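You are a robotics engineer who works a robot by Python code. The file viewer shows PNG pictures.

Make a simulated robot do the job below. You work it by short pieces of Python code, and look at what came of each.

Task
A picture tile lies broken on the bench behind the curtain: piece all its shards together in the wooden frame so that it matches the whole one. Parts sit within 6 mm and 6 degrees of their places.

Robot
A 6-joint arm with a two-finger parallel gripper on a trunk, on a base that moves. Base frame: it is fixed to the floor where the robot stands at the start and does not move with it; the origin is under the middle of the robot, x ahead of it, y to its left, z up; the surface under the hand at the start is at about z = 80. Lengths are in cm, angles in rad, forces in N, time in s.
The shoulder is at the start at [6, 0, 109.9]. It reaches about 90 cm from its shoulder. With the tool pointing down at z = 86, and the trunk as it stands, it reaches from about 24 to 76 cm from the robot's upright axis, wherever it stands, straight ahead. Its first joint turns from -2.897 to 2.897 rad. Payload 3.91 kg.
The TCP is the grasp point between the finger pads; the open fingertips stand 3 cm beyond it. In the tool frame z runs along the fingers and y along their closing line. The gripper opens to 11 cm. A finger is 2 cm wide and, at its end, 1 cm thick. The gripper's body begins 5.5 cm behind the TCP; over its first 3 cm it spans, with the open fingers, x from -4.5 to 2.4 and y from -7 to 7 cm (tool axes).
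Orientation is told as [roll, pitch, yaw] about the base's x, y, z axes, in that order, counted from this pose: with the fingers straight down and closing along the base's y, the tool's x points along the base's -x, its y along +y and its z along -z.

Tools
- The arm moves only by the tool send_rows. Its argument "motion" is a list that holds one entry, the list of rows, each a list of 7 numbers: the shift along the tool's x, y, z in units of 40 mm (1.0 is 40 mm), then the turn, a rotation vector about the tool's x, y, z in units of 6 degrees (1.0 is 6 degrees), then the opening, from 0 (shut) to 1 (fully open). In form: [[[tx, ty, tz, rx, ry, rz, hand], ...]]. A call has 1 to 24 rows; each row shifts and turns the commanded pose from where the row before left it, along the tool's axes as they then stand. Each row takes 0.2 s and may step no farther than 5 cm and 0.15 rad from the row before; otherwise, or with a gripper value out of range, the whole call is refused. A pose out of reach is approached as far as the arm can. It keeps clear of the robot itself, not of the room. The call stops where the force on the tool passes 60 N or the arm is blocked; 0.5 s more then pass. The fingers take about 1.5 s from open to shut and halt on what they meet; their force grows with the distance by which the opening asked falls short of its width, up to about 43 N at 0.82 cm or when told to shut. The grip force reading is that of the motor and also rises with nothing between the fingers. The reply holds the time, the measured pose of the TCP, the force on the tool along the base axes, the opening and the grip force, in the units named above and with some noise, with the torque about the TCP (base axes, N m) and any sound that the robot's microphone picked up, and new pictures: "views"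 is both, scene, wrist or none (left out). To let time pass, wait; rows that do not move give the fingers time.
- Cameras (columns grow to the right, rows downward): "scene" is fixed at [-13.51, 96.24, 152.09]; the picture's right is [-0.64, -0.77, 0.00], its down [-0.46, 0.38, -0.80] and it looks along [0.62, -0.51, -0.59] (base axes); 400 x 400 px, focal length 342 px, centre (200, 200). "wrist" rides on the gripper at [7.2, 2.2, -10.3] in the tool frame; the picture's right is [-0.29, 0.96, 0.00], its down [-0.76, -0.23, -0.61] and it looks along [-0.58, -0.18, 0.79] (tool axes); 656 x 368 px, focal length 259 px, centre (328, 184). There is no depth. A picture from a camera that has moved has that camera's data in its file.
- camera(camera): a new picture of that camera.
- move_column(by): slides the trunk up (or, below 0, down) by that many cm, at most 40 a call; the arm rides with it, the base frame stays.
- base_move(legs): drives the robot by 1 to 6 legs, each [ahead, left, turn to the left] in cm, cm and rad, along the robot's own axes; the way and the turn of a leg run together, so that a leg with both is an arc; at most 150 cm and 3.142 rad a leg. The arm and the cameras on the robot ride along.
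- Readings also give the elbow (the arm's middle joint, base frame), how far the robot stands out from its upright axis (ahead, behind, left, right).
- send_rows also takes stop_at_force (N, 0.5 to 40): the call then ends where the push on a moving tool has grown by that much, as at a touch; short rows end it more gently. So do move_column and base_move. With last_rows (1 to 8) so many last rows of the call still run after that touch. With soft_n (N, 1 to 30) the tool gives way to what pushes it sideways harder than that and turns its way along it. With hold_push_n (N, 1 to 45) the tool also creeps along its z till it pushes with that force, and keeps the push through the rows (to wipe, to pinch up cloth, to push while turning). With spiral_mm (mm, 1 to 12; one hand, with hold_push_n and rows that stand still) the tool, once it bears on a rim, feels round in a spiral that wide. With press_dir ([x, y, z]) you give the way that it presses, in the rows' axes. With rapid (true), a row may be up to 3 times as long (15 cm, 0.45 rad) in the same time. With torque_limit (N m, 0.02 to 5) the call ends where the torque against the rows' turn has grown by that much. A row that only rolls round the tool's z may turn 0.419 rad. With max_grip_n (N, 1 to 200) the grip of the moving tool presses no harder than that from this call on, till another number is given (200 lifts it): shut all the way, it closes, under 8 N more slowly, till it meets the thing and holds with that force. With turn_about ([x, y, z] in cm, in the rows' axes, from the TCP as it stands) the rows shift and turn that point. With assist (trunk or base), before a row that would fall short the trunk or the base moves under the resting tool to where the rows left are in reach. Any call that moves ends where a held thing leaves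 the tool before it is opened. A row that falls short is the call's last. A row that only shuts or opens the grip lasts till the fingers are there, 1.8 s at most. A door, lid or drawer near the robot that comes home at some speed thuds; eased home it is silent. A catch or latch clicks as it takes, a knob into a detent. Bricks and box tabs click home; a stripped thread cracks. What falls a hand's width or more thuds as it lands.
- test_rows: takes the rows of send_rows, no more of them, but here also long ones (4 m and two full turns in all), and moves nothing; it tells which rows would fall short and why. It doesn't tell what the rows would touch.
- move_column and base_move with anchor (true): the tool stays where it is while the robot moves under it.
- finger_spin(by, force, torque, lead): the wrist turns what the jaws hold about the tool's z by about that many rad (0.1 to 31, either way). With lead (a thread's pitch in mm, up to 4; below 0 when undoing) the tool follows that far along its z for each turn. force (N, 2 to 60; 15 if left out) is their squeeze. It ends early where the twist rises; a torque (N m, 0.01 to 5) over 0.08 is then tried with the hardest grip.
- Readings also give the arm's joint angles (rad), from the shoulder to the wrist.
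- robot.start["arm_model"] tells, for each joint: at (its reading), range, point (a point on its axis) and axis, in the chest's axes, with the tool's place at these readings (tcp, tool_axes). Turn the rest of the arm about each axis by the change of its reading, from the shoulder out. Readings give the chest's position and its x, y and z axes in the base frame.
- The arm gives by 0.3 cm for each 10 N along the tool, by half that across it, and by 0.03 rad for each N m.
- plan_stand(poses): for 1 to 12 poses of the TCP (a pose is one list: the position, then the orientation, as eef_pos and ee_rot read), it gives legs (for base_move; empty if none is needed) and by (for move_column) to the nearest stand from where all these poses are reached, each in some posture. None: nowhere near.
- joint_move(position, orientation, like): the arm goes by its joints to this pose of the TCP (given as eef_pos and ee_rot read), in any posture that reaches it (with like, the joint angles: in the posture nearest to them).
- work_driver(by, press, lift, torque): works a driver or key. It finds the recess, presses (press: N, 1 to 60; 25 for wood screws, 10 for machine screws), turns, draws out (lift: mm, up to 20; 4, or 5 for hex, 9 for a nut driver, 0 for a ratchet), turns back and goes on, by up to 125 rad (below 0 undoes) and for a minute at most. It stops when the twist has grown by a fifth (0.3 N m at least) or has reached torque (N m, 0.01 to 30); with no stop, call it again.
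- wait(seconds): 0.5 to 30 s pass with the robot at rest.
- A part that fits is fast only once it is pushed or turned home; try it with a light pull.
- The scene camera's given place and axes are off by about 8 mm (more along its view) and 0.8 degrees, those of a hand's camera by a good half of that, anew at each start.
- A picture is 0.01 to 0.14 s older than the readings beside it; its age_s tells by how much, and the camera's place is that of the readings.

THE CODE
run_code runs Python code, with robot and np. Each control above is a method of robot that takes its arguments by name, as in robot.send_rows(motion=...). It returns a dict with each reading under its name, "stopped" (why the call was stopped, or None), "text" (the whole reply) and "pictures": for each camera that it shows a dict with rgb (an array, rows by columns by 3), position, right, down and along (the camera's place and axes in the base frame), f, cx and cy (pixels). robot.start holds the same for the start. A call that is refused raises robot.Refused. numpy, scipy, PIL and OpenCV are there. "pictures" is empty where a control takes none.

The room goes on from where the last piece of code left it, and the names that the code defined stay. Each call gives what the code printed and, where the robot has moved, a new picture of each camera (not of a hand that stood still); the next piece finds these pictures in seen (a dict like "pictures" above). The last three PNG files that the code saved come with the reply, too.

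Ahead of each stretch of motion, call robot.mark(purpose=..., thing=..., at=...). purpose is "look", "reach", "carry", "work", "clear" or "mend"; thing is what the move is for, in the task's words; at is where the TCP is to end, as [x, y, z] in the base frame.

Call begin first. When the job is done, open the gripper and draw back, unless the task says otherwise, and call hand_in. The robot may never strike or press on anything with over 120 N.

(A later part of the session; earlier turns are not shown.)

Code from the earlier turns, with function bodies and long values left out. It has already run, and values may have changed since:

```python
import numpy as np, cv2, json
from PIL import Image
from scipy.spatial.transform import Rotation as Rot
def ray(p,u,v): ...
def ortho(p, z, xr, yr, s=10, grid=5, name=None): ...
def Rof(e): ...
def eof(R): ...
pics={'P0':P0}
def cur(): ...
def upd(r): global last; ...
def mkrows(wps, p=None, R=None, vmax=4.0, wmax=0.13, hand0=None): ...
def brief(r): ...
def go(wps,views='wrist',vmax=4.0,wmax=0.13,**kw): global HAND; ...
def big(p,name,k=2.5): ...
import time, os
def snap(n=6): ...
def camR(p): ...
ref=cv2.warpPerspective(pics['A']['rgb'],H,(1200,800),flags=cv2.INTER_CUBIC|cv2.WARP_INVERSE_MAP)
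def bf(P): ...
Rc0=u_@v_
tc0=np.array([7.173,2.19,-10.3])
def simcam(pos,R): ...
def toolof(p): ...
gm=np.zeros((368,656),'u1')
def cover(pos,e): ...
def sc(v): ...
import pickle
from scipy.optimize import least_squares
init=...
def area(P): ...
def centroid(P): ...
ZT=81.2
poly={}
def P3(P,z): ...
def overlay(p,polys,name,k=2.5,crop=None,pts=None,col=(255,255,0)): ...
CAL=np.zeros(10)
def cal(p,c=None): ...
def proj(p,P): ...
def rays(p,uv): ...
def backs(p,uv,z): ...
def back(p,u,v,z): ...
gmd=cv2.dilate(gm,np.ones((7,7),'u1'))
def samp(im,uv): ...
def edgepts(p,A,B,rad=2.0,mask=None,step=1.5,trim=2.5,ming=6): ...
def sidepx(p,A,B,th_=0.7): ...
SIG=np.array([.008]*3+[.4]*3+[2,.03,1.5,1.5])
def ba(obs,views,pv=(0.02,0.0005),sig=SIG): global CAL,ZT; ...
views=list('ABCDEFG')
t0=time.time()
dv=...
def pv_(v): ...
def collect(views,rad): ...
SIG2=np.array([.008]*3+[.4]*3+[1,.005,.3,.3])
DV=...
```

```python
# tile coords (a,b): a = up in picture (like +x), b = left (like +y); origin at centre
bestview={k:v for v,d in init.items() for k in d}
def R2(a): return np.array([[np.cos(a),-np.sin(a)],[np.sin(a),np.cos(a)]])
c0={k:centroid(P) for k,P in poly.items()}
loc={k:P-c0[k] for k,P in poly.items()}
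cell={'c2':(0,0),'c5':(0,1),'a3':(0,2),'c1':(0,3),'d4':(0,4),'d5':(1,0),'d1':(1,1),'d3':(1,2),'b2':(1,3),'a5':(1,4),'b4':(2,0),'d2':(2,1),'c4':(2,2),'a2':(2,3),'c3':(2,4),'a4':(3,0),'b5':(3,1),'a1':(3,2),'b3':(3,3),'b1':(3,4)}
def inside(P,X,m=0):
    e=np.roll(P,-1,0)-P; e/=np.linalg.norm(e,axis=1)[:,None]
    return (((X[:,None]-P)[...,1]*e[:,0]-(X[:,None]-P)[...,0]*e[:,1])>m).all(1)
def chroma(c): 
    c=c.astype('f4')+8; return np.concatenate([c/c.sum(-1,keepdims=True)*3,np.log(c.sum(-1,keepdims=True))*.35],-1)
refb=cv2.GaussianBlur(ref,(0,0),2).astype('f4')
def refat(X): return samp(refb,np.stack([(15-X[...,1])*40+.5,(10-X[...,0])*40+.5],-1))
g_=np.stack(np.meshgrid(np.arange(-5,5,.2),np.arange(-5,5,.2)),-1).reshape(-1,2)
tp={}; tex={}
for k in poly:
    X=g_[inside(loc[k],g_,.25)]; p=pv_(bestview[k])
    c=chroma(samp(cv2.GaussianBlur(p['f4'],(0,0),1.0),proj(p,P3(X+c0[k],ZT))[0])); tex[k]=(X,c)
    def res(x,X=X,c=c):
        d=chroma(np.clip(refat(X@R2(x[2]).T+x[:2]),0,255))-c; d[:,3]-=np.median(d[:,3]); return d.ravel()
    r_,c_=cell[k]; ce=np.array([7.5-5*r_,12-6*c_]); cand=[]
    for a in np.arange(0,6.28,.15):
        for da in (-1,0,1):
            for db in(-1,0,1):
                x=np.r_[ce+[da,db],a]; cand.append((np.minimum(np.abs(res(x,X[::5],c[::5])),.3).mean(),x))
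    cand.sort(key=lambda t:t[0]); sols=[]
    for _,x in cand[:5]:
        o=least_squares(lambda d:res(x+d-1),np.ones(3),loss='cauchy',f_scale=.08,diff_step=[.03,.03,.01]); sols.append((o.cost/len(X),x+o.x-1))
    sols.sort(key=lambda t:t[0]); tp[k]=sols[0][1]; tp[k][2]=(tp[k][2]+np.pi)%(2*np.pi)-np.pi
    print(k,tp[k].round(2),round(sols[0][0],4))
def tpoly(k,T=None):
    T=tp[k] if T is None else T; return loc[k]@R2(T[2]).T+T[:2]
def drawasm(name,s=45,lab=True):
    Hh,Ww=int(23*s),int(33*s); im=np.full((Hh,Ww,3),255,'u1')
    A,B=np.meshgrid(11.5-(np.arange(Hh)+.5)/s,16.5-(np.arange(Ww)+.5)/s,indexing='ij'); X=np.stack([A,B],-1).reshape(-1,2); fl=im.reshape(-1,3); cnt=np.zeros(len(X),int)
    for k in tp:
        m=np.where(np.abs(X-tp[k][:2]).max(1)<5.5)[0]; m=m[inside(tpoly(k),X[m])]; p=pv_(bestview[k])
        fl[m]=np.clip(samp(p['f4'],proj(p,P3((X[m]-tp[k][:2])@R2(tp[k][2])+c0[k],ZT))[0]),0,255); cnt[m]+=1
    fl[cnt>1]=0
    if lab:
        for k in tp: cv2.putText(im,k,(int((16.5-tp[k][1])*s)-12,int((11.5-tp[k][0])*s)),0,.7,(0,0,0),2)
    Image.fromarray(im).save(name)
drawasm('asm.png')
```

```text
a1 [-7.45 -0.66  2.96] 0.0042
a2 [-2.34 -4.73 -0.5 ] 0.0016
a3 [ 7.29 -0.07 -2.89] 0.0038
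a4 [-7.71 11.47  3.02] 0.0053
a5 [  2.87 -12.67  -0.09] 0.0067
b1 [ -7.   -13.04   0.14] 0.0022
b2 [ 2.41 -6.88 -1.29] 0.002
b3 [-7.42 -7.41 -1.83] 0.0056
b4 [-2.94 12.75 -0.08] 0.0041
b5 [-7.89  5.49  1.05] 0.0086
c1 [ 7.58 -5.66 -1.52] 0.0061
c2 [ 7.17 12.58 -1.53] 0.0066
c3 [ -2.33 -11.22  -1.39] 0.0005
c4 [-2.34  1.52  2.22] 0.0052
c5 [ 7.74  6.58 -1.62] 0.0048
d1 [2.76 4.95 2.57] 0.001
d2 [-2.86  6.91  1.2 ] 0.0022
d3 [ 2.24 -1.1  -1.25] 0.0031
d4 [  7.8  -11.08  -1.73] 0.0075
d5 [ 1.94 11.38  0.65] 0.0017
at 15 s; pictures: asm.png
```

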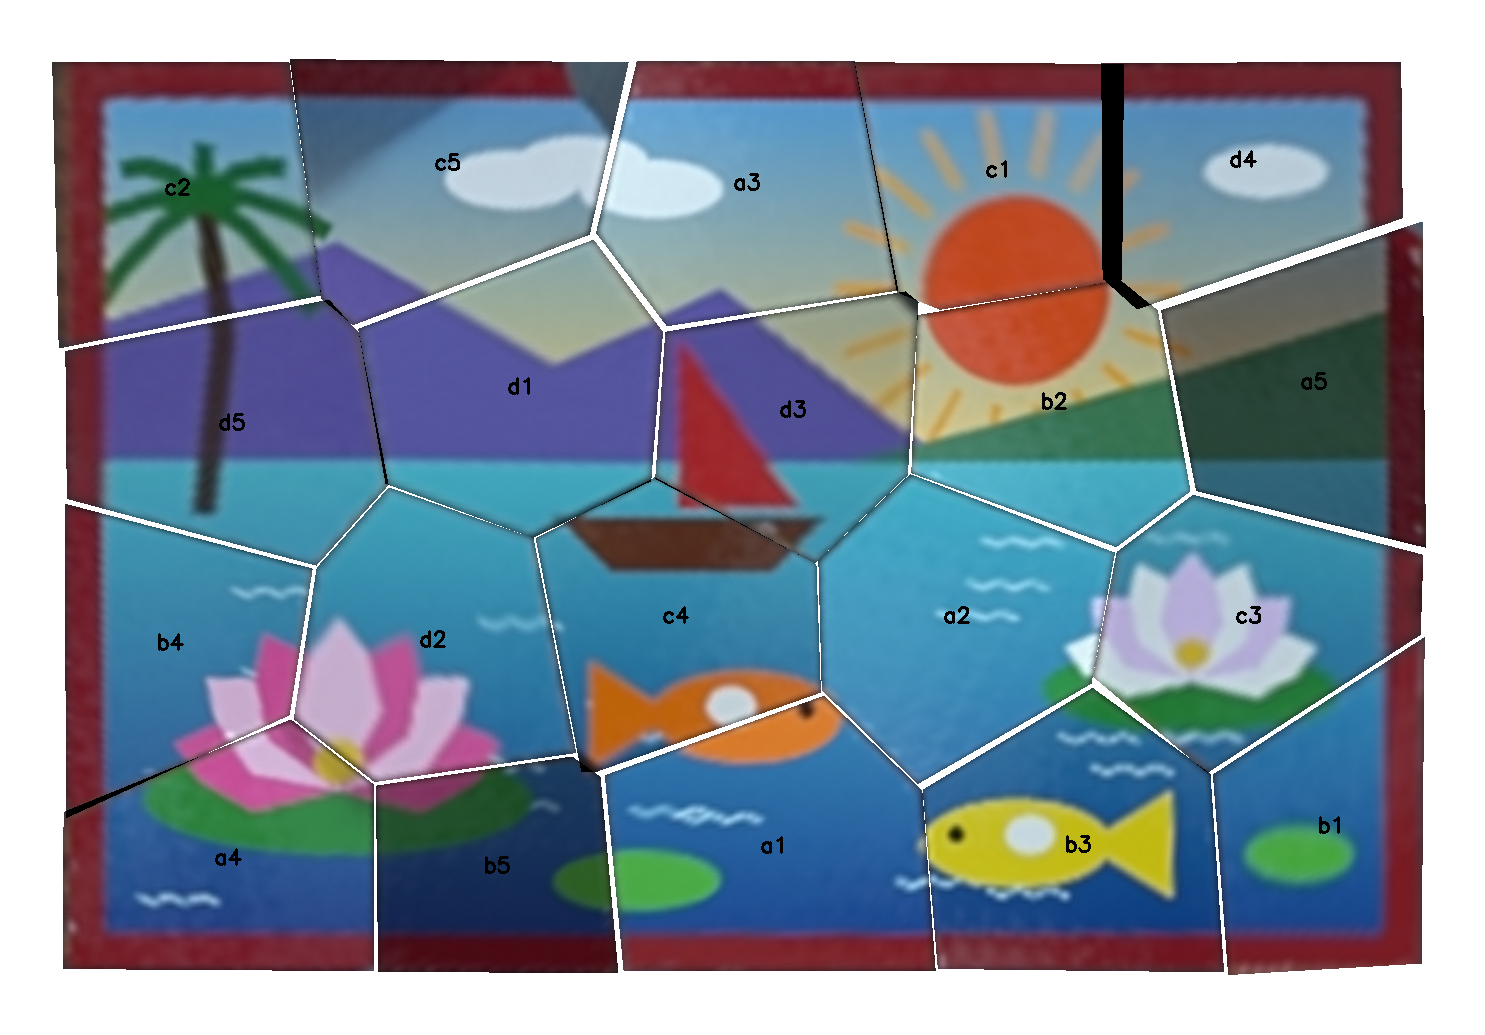

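```python
ims=[ortho(pv_(v),81.0,(42,72),(-18,23),20,5) for v in ['P0','A','C','D']]
Image.fromarray(np.vstack([np.hstack(ims[:2]),np.hstack(ims[2:])])).save('fr.png')
a=cv2.resize(pics['P0']['rgb'][0:200,260:550],None,fx=5.5,fy=5.5,interpolation=cv2.INTER_CUBIC); Image.fromarray(a).save('fr2.png')
a=cv2.resize(pics['D']['rgb'][160:300,0:200],None,fx=8,fy=8,interpolation=cv2.INTER_CUBIC); Image.fromarray(a).save('fr3.png')
```

```text
at 15 s; pictures: fr.png, fr2.png, fr3.png
```

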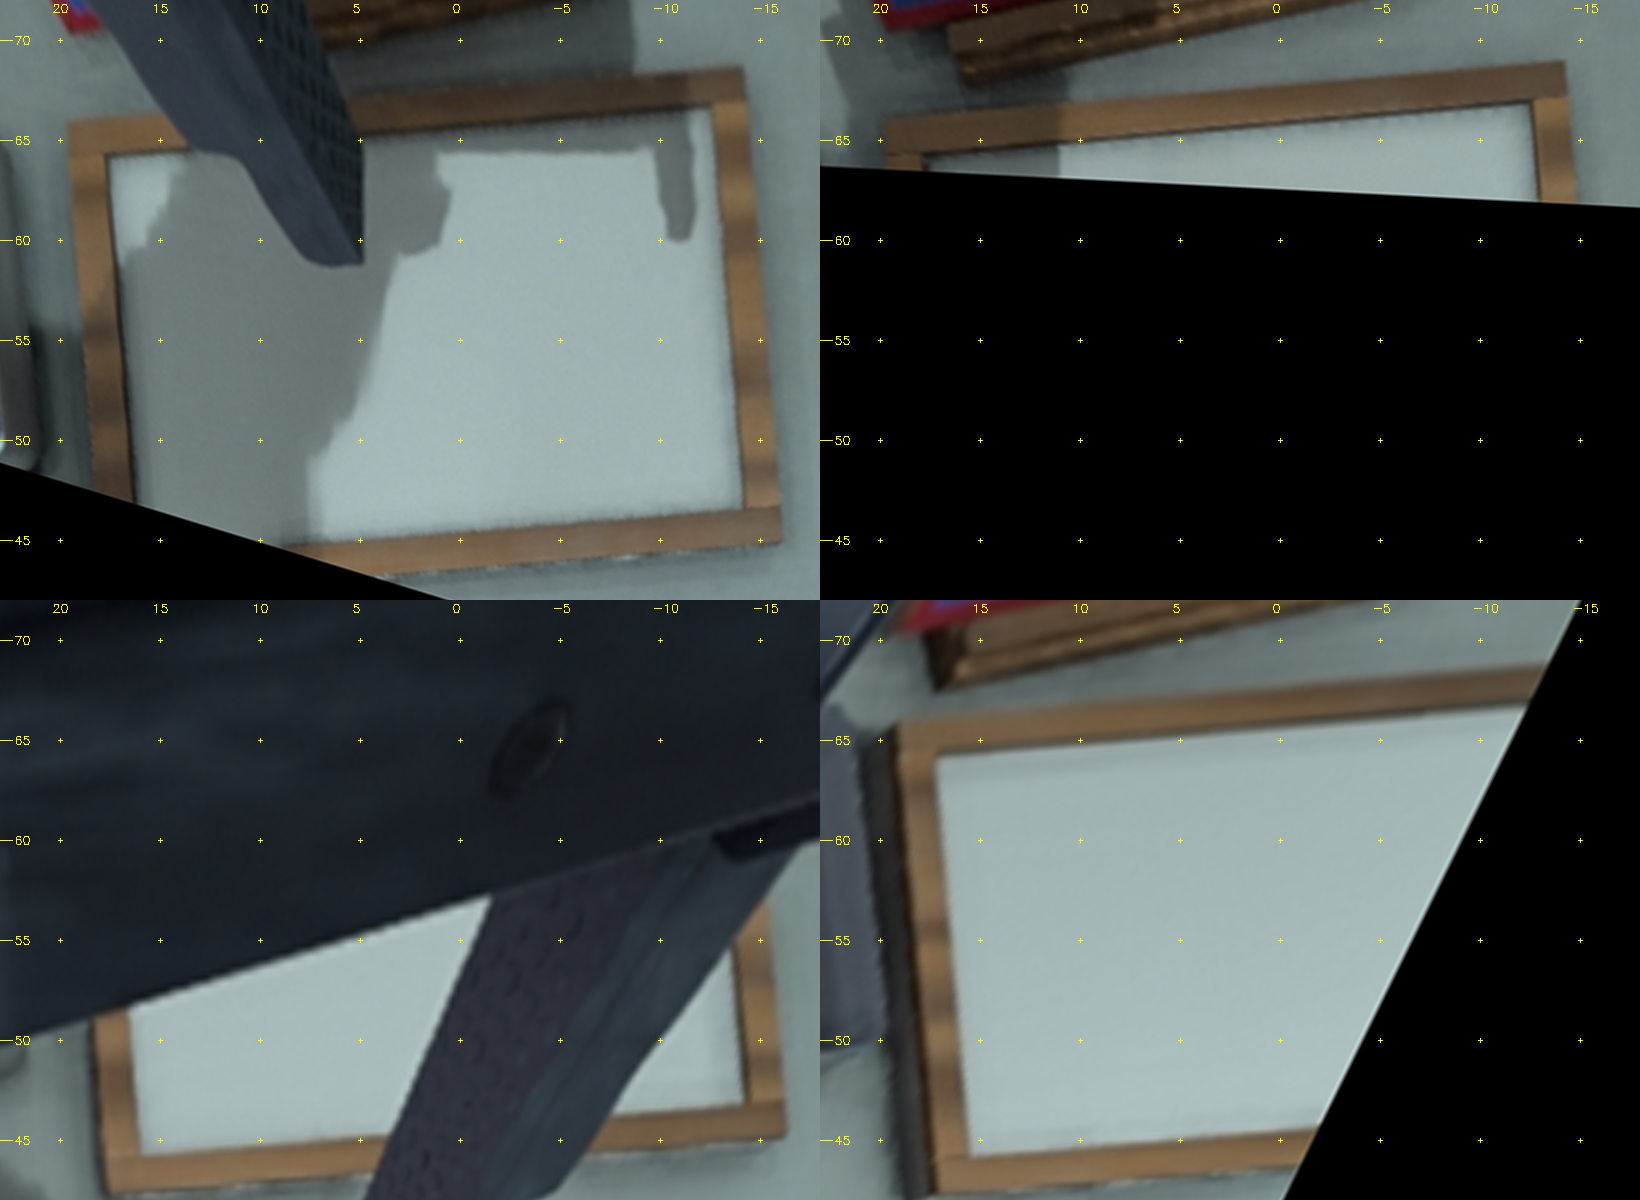

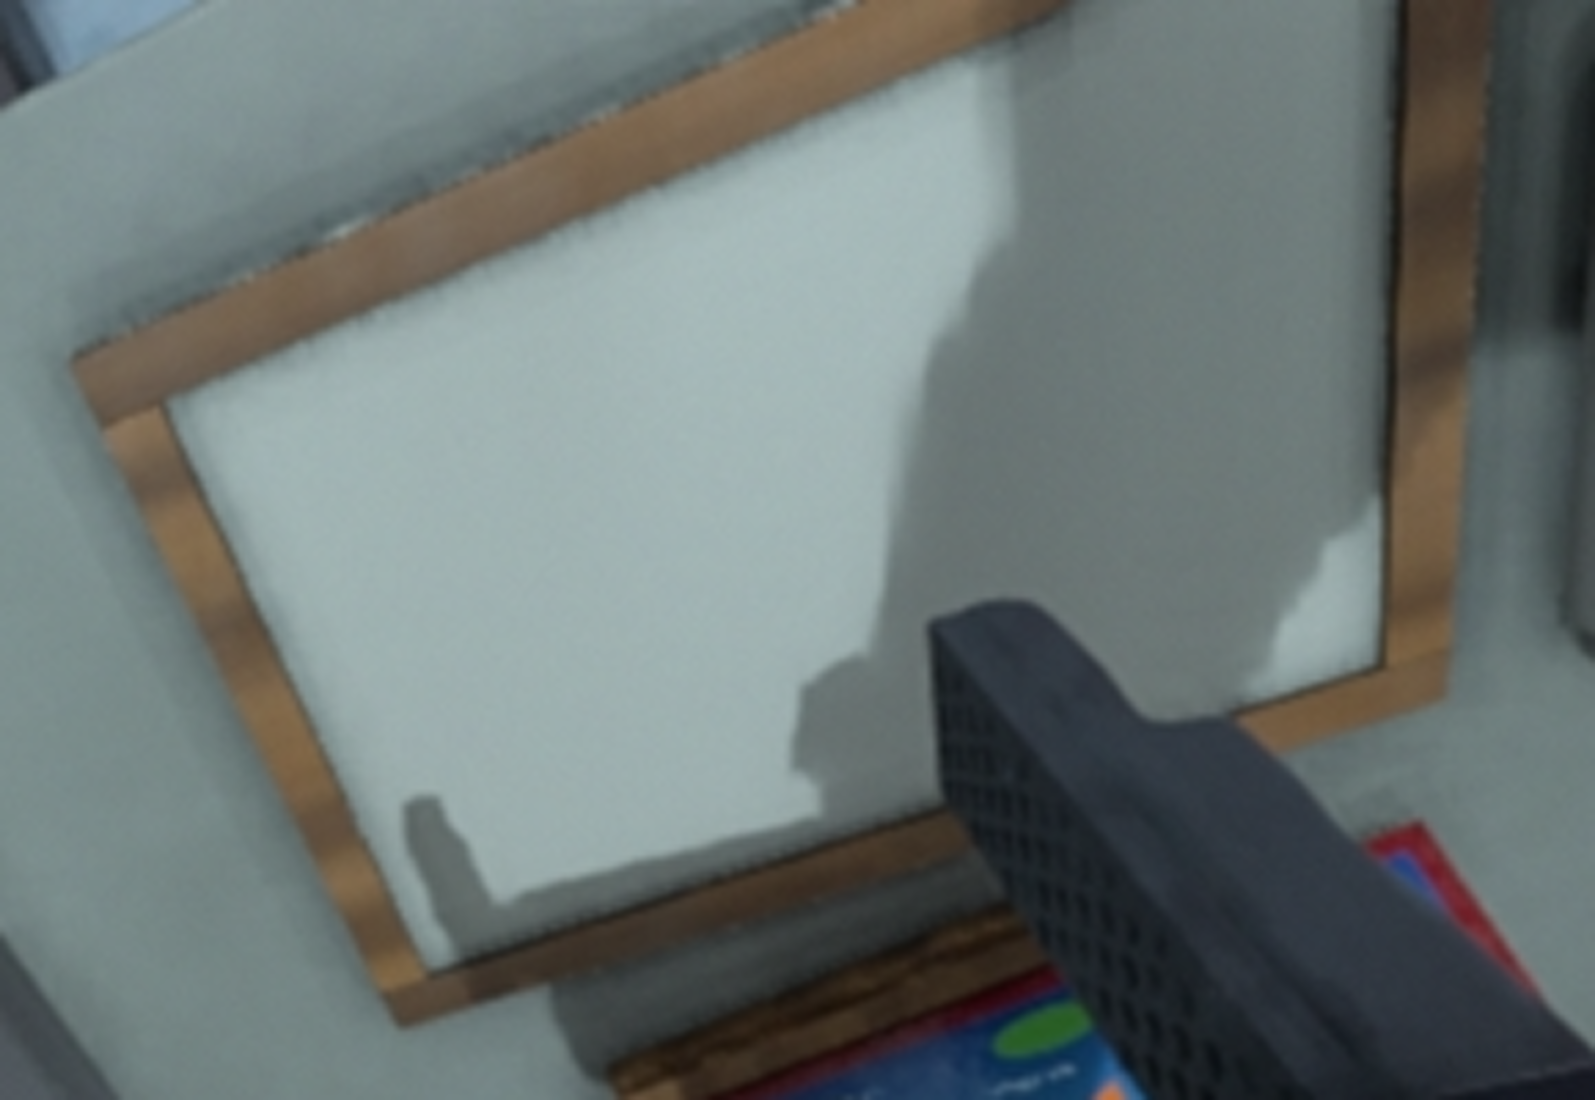

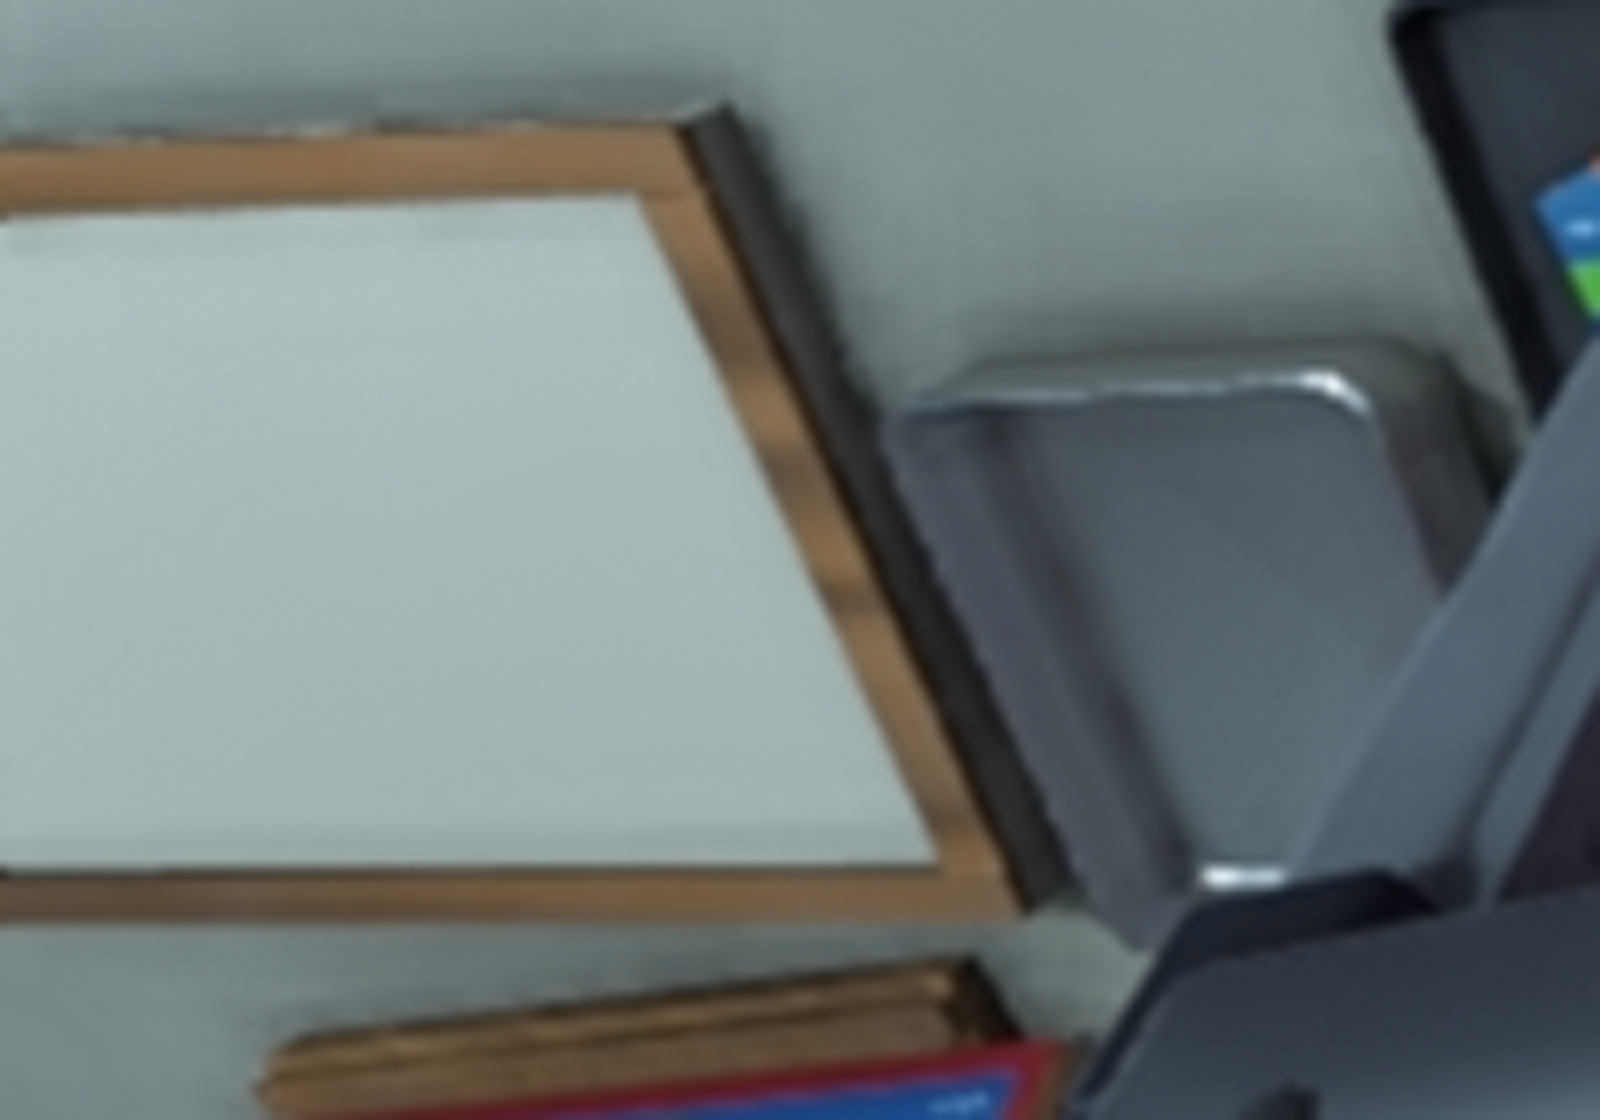

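```python
FR=dict(x=55.55,y=1.65,a=0.078,H=20.4,W=30.4,w=1.6,zr=81.3,zf=80.9)
def rect(F,m=0):
    h,w=F['H']/2+m,F['W']/2+m
    return np.array([[h,-w],[h,w],[-h,w],[-h,-w]])@R2(F['a']).T+[F['x'],F['y']]
def fedges(F,p):
    out=[]; I=rect(F); O=rect(F,F['w'])
    for i in range(4):
        A,B=I[i],I[(i+1)%4]; e=(B-A)/np.linalg.norm(B-A); no=np.array([e[1],-e[0]])
        vis=(p['position'][:2]-A)@no<0
        out.append(('in',i,'zf' if vis else 'zr'))
        if (p['position'][:2]-O[i])@no<0: out.append(('out',i,'zr'))
    return out
def fseg(F,e):
    Q=rect(F,F['w'] if e[0]=='out' else 0); Q=P3(Q,F[e[2]]); return Q[e[1]],Q[(e[1]+1)%4]
def fitframe(views,rad):
    ob=[]
    for v in views:
        p=pv_(v)
        for e in fedges(FR,p):
            uv,g=edgepts(p,*fseg(FR,e),rad,step=3,ming=12)
            if len(uv)>3: ob.append((v,p,e,uv,np.clip(g/50,.2,1)))
    ks=list(FR); vs=[v for v in views]
    def f(x):
        F=dict(zip(ks,x)); out=[]
        for v,p,e,uv,w in ob:
            d=x[len(ks)+3*vs.index(v):][:3]
            A,B=fseg(F,e); X=backs(dict(p,position=p['position']+d),uv,A[2]); t=(B-A)/np.linalg.norm(B-A)
            out.append(((X-A)[:,0]*t[1]-(X-A)[:,1]*t[0])*w*6/.5)
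        return np.concatenate(out+[x[len(ks):]/.1])
    o=least_squares(f,np.r_[[FR[k] for k in ks],np.zeros(3*len(vs))],loss='soft_l1')
    FR.update(zip(ks,o.x)); print({k:round(float(v),3) for k,v in FR.items()},o.x[len(ks):].round(2),np.sqrt(np.diag(np.linalg.inv(o.jac.T@o.jac)))[:8].round(3))
for rad in (3,2,1.5): fitframe(['P0','A','B','C','D'],rad)
overlay(pv_('P0'),[P3(rect(FR),FR['zr']),P3(rect(FR,FR['w']),FR['zr'])],'fr2.png',k=5,crop=(260,0,550,200))
```

```text
{'x': 55.327, 'y': 1.771, 'a': 0.084, 'H': 20.092, 'W': 30.191, 'w': 1.825, 'zr': 81.366, 'zf': 81.066} [ 0.    0.05  0.12 -0.09 -0.03 -0.03  0.05  0.05 -0.01 -0.01 -0.04 -0.02  0.03 -0.02 -0.02] [0.071 0.072 0.001 0.051 0.072 0.038 0.103 0.111]
{'x': 55.319, 'y': 1.78, 'a': 0.085, 'H': 20.08, 'W': 30.201, 'w': 1.819, 'zr': 81.384, 'zf': 81.078} [ 0.01  0.04  0.1  -0.08 -0.03 -0.04  0.03  0.05 -0.01 -0.01 -0.03 -0.    0.03 -0.03 -0.02] [0.071 0.071 0.001 0.052 0.072 0.038 0.102 0.11 ]
{'x': 55.314, 'y': 1.786, 'a': 0.085, 'H': 20.076, 'W': 30.209, 'w': 1.814, 'zr': 81.394, 'zf': 81.084} [ 0.01  0.04  0.1  -0.08 -0.03 -0.05  0.03  0.05 -0.01 -0.02 -0.02  0.01  0.03 -0.03 -0.02] [0.071 0.071 0.001 0.052 0.073 0.038 0.103 0.11 ]
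at 15 s; pictures: fr2.png
```

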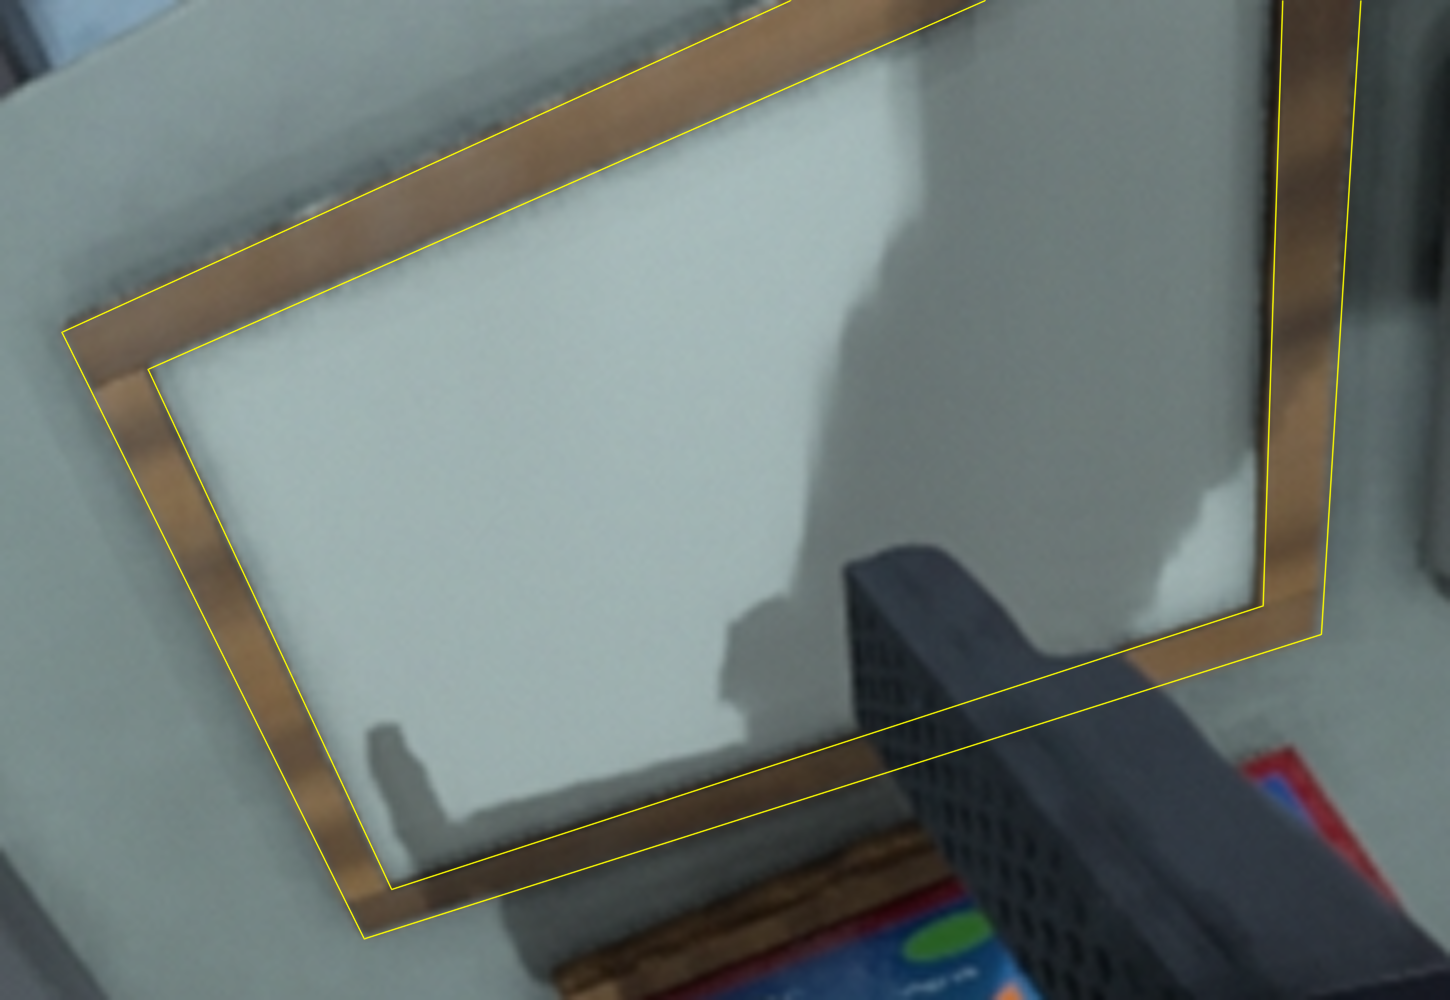

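```python
tp['d4'][1]-=0.5
# shared vertices from the assembled picture (pixels at 45 px/cm)
pts={'TL':(65,62),'t1':(291,62),'t2':(633,62),'t3':(856,62),'t4':(1122,62),'TR':(1423,62),
'l1':(65,348),'l2':(65,502),'l3':(65,814),'BL':(65,970),'m1':(375,970),'m2':(621,970),'m3':(937,970),'m4':(1226,970),'BR':(1423,970),
'r1':(1423,222),'r2':(1423,551),'r3':(1423,637),
'A':(324,298),'B':(357,328),'C':(594,236),'D':(664,329),'E':(902,292),'F':(920,310),'G':(1120,282),'H':(1159,306),
'I':(315,567),'J':(387,486),'K':(534,538),'L':(654,478),'M':(818,562),'N':(910,473),'O':(1116,549),'P':(1194,492),
'Q':(292,718),'R':(375,783),'S':(578,755),'T':(598,774),'U':(822,693),'V':(921,788),'W':(1094,684),'X':(1211,772)}
cells={'c2':'TL t1 A l1','c5':'t1 t2 C B A','a3':'t2 t3 E D C','c1':'t3 t4 G F E','d4':'t4 TR r1 H G',
'd5':'l1 A B J I l2','d1':'B C D L K J','d3':'D E F N M L','b2':'F G H P O N','a5':'H r1 r2 P',
'b4':'l2 I Q l3','d2':'I J K S R Q','c4':'K L M U T S','a2':'M N O W V U','c3':'O P r2 r3 X W',
'a4':'l3 Q R m1 BL','b5':'R S T m2 m1','a1':'T U V m3 m2','b3':'V W X m4 m3','b1':'X r3 BR m4'}
vn=list(pts); MV=np.array([[11.5-pts[n][1]/45,16.5-pts[n][0]/45] for n in vn])
cidx={}
for k,c in cells.items():
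    i=[vn.index(n) for n in c.split()]; cidx[k]=i if area(MV[i])>0 else i[::-1]
top=[vn.index(n) for n in 'TL t1 t2 t3 t4 TR'.split()]; bot=[vn.index(n) for n in 'BL m1 m2 m3 m4 BR'.split()]
lef=[vn.index(n) for n in 'TL l1 l2 l3 BL'.split()]; rig=[vn.index(n) for n in 'TR r1 r2 r3 BR'.split()]
def isborder(i,j): return any(i in s_ and j in s_ for s_ in (top,bot,lef,rig))
def inset(P,d):
    e=np.roll(P,-1,0)-P; e/=np.linalg.norm(e,axis=1)[:,None]; n=np.c_[-e[:,1],e[:,0]]; c=(n*P).sum(1)+d
    return np.array([np.linalg.solve([n[i-1],n[i]],[c[i-1],c[i]]) for i in range(len(P))])
# pose of each shard: world = R2(a) tile + t
SP={k:np.r_[c0[k]-R2(-tp[k][2])@tp[k][:2],-tp[k][2]] for k in tp}
TS=dict(H=20.15,W=30.2,g=0.04,gb=0.0)
def shape(k):
    i=cidx[k]; d=np.array([TS['gb'] if isborder(i[j],i[(j+1)%len(i)]) else TS['g'] for j in range(len(i))])
    return inset(MV[i],d)
def wpoly(k,T=None):
    T=SP[k] if T is None else T; return shape(k)@R2(T[2]).T+T[:2]
for k in poly: poly[k]=wpoly(k)
def meshfit(obs):
    global MV
    ks=list(cells); nV=len(MV)
    rows=[]
    for v,k,i,uv,w,sp,sc_ in obs:
        X=backs(pv_(v),uv,ZT)[:,:2]; i0,i1=cidx[k][i],cidx[k][(i+1)%len(cidx[k])]; b=isborder(i0,i1)
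        ww=w*sc_*(0.15 if (b and sp>0.15) else 1)
        rows.append(np.c_[X,ww,np.tile([ks.index(k),i0,i1,b,1/sc_*(sp<0.15),1/sc_*(sp>=.15)],(len(X),1))])
    D=np.concatenate(rows); X=D[:,:2]; w=D[:,2]; ki,i0,i1,b=D[:,3:7].astype(int).T
    def un(x):
        V=x[5:5+2*nV].reshape(-1,2).copy(); V[top,0]=x[0]/2; V[bot,0]=-x[0]/2; V[lef,1]=x[1]/2; V[rig,1]=-x[1]/2
        return V,x[5+2*nV:].reshape(-1,3)
    def f(x):
        V,T=un(x); t=T[ki]; d=X-t[:,:2]; c,s_=np.cos(t[:,2]),np.sin(t[:,2]); Y=np.c_[c*d[:,0]+s_*d[:,1],-s_*d[:,0]+c*d[:,1]]
        e=V[i1]-V[i0]; e/=np.linalg.norm(e,axis=1)[:,None]
        r=((Y-V[i0])[:,1]*e[:,0]-(Y-V[i0])[:,0]*e[:,1]-x[2]+x[3]*D[:,7]+x[4]*D[:,8])*w/.25
        return np.r_[np.sign(r)*np.sqrt(2*np.log1p(r*r/2))*.5,(x[5:5+2*nV]-MV.ravel())/.5,x[3:5]/.3]
    o=least_squares(f,np.r_[TS['H'],TS['W'],TS['g'],0,0,MV.ravel(),np.concatenate([SP[k] for k in ks])],x_scale='jac',max_nfev=30)
    MV,T=un(o.x); TS.update(H=o.x[0],W=o.x[1],g=o.x[2],gb=o.x[2])
    for k,t in zip(ks,T): SP[k]=t; poly[k]=wpoly(k)
    print(o.x[:5].round(3),np.sqrt(np.diag(np.linalg.inv(o.jac.T@o.jac)))[:5].round(3),np.sqrt(np.mean(o.fun[:len(X)]**2)).round(3),len(X))
for rad in (2.5,1.5,1.2,1.2):
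    obs=collect(views,rad); meshfit(obs)
for v in 'EFG': overlay(pv_(v),[P3(P,ZT) for P in poly.values()],'ov'+v+'.png',k=3.2,crop=(50,0,570,250))
```

```text
[20.305 30.347  0.073  0.253  0.44 ] [0.133 0.177 0.018 0.039 0.05 ] 0.257 5597
[20.356 30.409  0.079  0.259  0.434] [0.134 0.179 0.018 0.039 0.05 ] 0.243 5561
[20.376 30.436  0.082  0.257  0.43 ] [0.134 0.179 0.018 0.039 0.05 ] 0.236 5512
[20.389 30.454  0.084  0.258  0.431] [0.133 0.179 0.018 0.039 0.05 ] 0.234 5511
at 15 s; pictures: ovE.png, ovF.png, ovG.png
```

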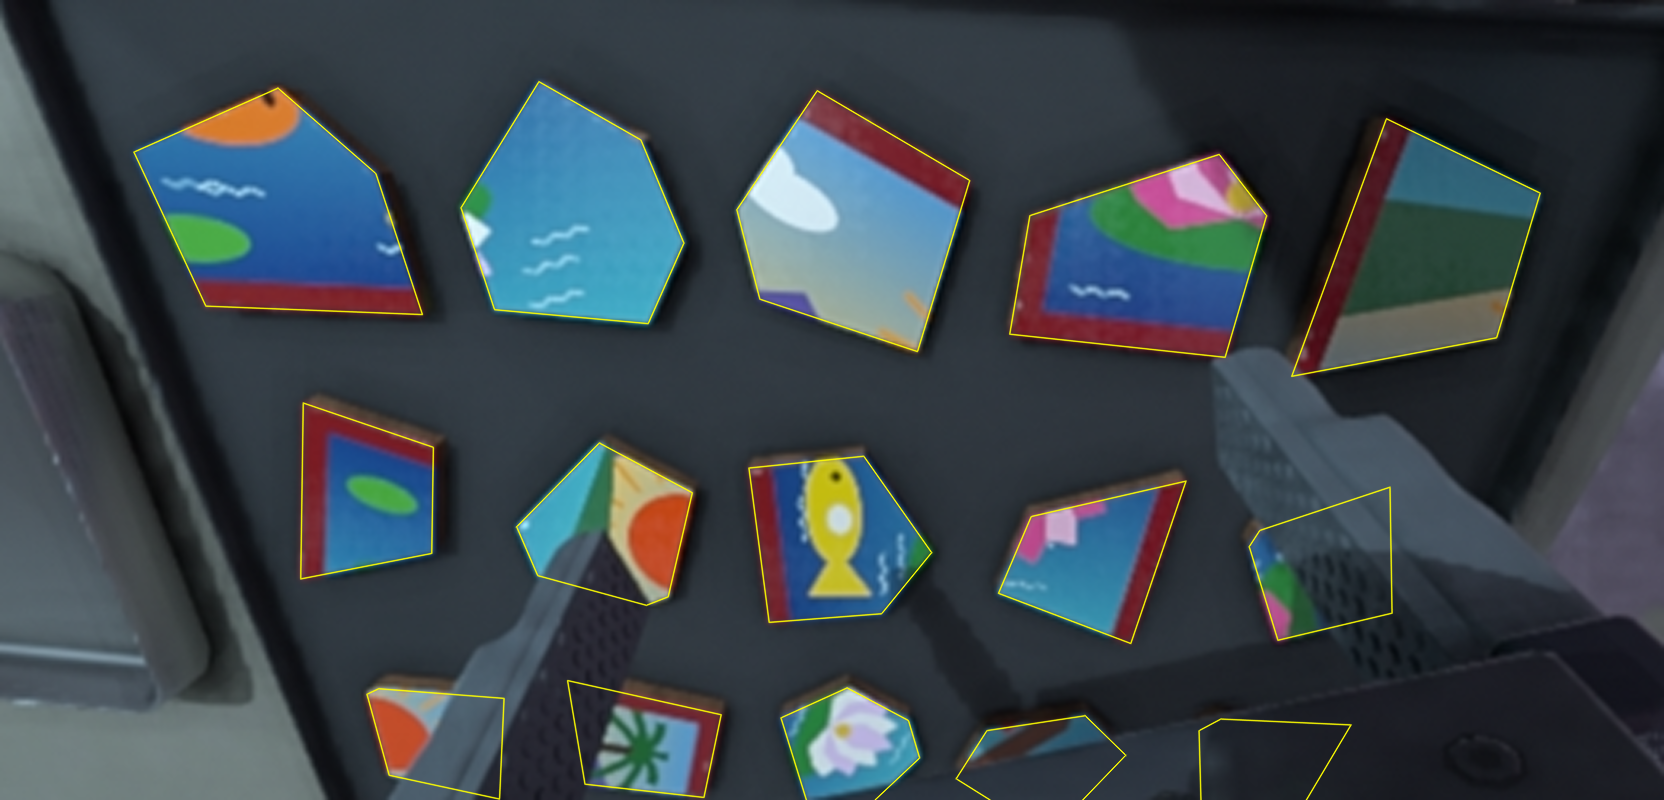

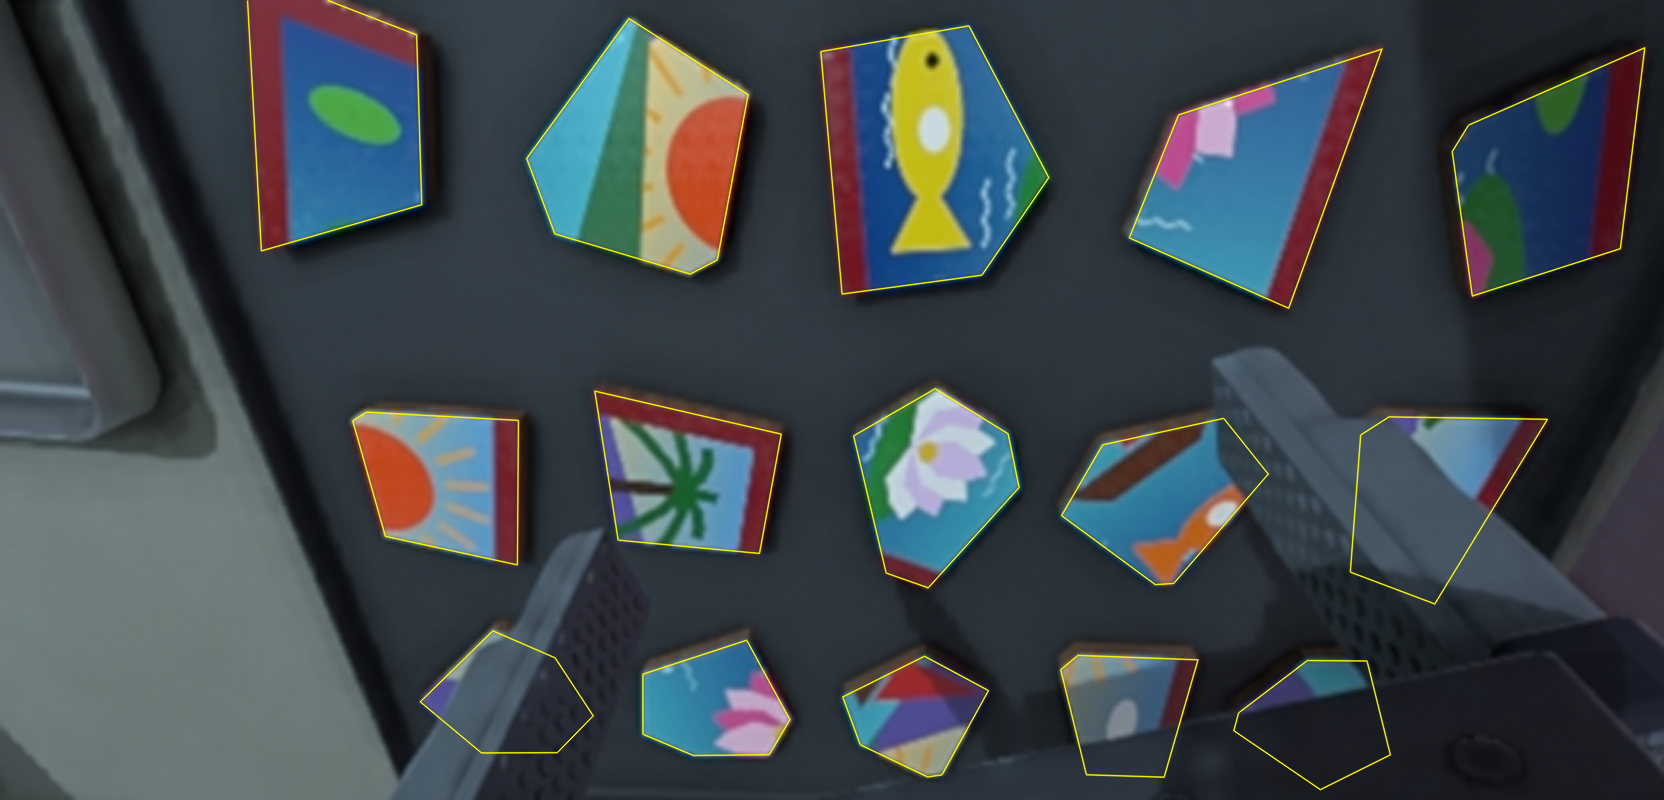

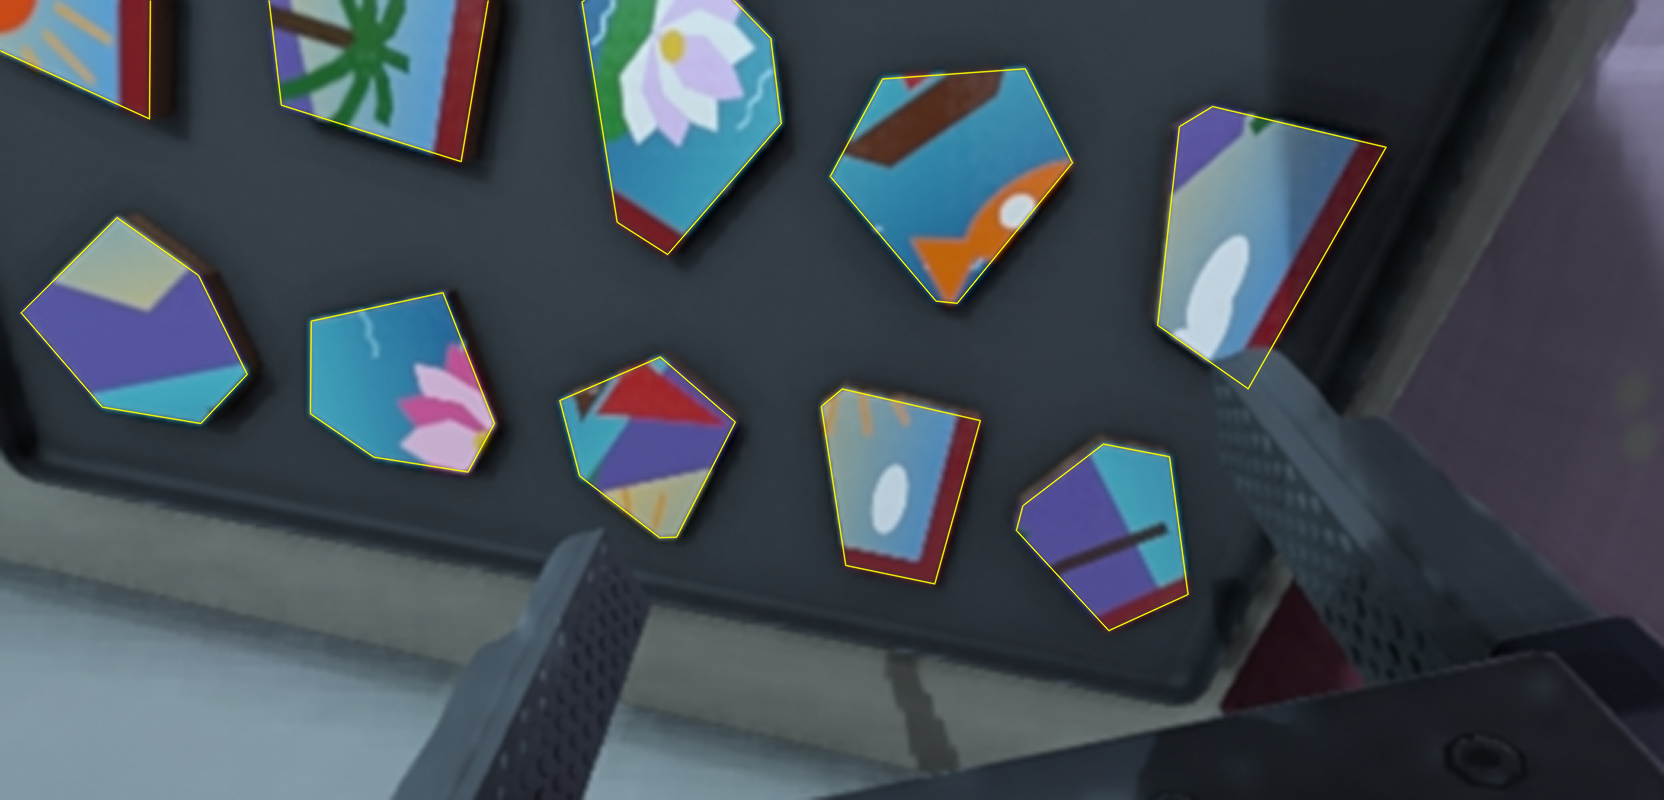

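```python
for v in 'AEFG':
    p=pv_(v)
    for k,P in poly.items():
        Q=P3(P,ZT)
        for i in range(len(P)):
            A,B=Q[i],Q[(i+1)%len(P)]; sp=sidepx(p,A,B)
            if sp>2.6 and np.linalg.norm(A-B)>2.5:
                t=np.linspace(.2,.8,15); dz=np.arange(-.3,1.4,.05)
                X=A+(B-A)*t[:,None,None]-dz[None,:,None]*np.array([0,0,1.])
                uv,_=proj(p,X)
                if uv.min()<2 or uv[...,0].max()>653 or uv[...,1].max()>365 or gmd[uv[...,1].astype(int),uv[...,0].astype(int)].any(): continue
                pr=samp(p['f4'],uv).mean(0); r_=pr[:,0]
                if r_[(dz>.3)&(dz<.5)].mean()>55:
                    g=-np.gradient(r_); m=dz>.4; print(v,k,i,round(sp,1),'bottom at',dz[m][np.argmax(g[m])].round(2),r_[::3].round(0))
med=np.median(np.stack([pics[v]['rgb'] for v in 'ACDEFG']),0).astype('u1')
a=cv2.resize(pics['A']['rgb'][95:215,415:535],None,fx=7,fy=7,interpolation=cv2.INTER_CUBIC)
b=cv2.resize(pics['B']['rgb'][155:275,170:290],None,fx=7,fy=7,interpolation=cv2.INTER_CUBIC)
Image.fromarray(np.hstack([b,a])).save('fing.png')
```

```text
A d1 4 5.7 bottom at 0.8 [125. 126. 113.  89.  71.  70.  70.  62.  49.  39.  37.  37.]
A d2 2 5.9 bottom at 0.85 [61. 74. 82. 83. 82. 84. 84. 74. 56. 43. 38. 38.]
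A d3 0 6.9 bottom at 0.85 [135. 127. 114.  98.  87.  82.  78.  67.  52.  41.  38.  39.]
E b1 0 3.8 bottom at 0.9 [117. 119. 118. 108.  94.  85.  80.  73.  61.  49.  42.  41.]
E b2 5 3.4 bottom at 0.85 [191. 182. 152. 111.  81.  71.  70.  63.  52.  43.  38.  37.]
E b4 0 3.2 bottom at 0.9 [115. 116. 109.  97.  87.  83.  81.  73.  58.  44.  37.  34.]
E c3 0 3.3 bottom at 0.9 [71. 79. 79. 74. 71. 72. 73. 67. 56. 44. 38. 37.]
E c3 5 3.8 bottom at 0.85 [158. 158. 138. 100.  68.  58.  59.  55.  46.  39.  37.  37.]
F c1 4 2.7 bottom at 0.95 [138. 137. 125. 104.  87.  78.  75.  71.  63.  52.  44.  40.]
F c2 3 2.8 bottom at 0.9 [110. 109. 105.  98.  90.  83.  77.  69.  59.  48.  41.  38.]
F c4 3 3.1 bottom at 0.9 [89. 92. 92. 89. 84. 81. 77. 70. 57. 44. 36. 34.]
F d2 2 3.3 bottom at 0.85 [77. 85. 86. 83. 82. 83. 82. 73. 58. 45. 38. 37.]
F d3 0 3.6 bottom at 0.85 [108. 105.  99.  90.  83.  79.  75.  65.  51.  40.  36.  37.]
F d4 4 4.1 bottom at 0.9 [107. 111. 104.  84.  68.  65.  68.  63.  51.  39.  35.  35.]
G d1 3 4.7 bottom at 0.8 [152. 156. 136.  92.  69.  71.  71.  63.  51.  44.  43.  43.]
at 15 s; pictures: fing.png
```

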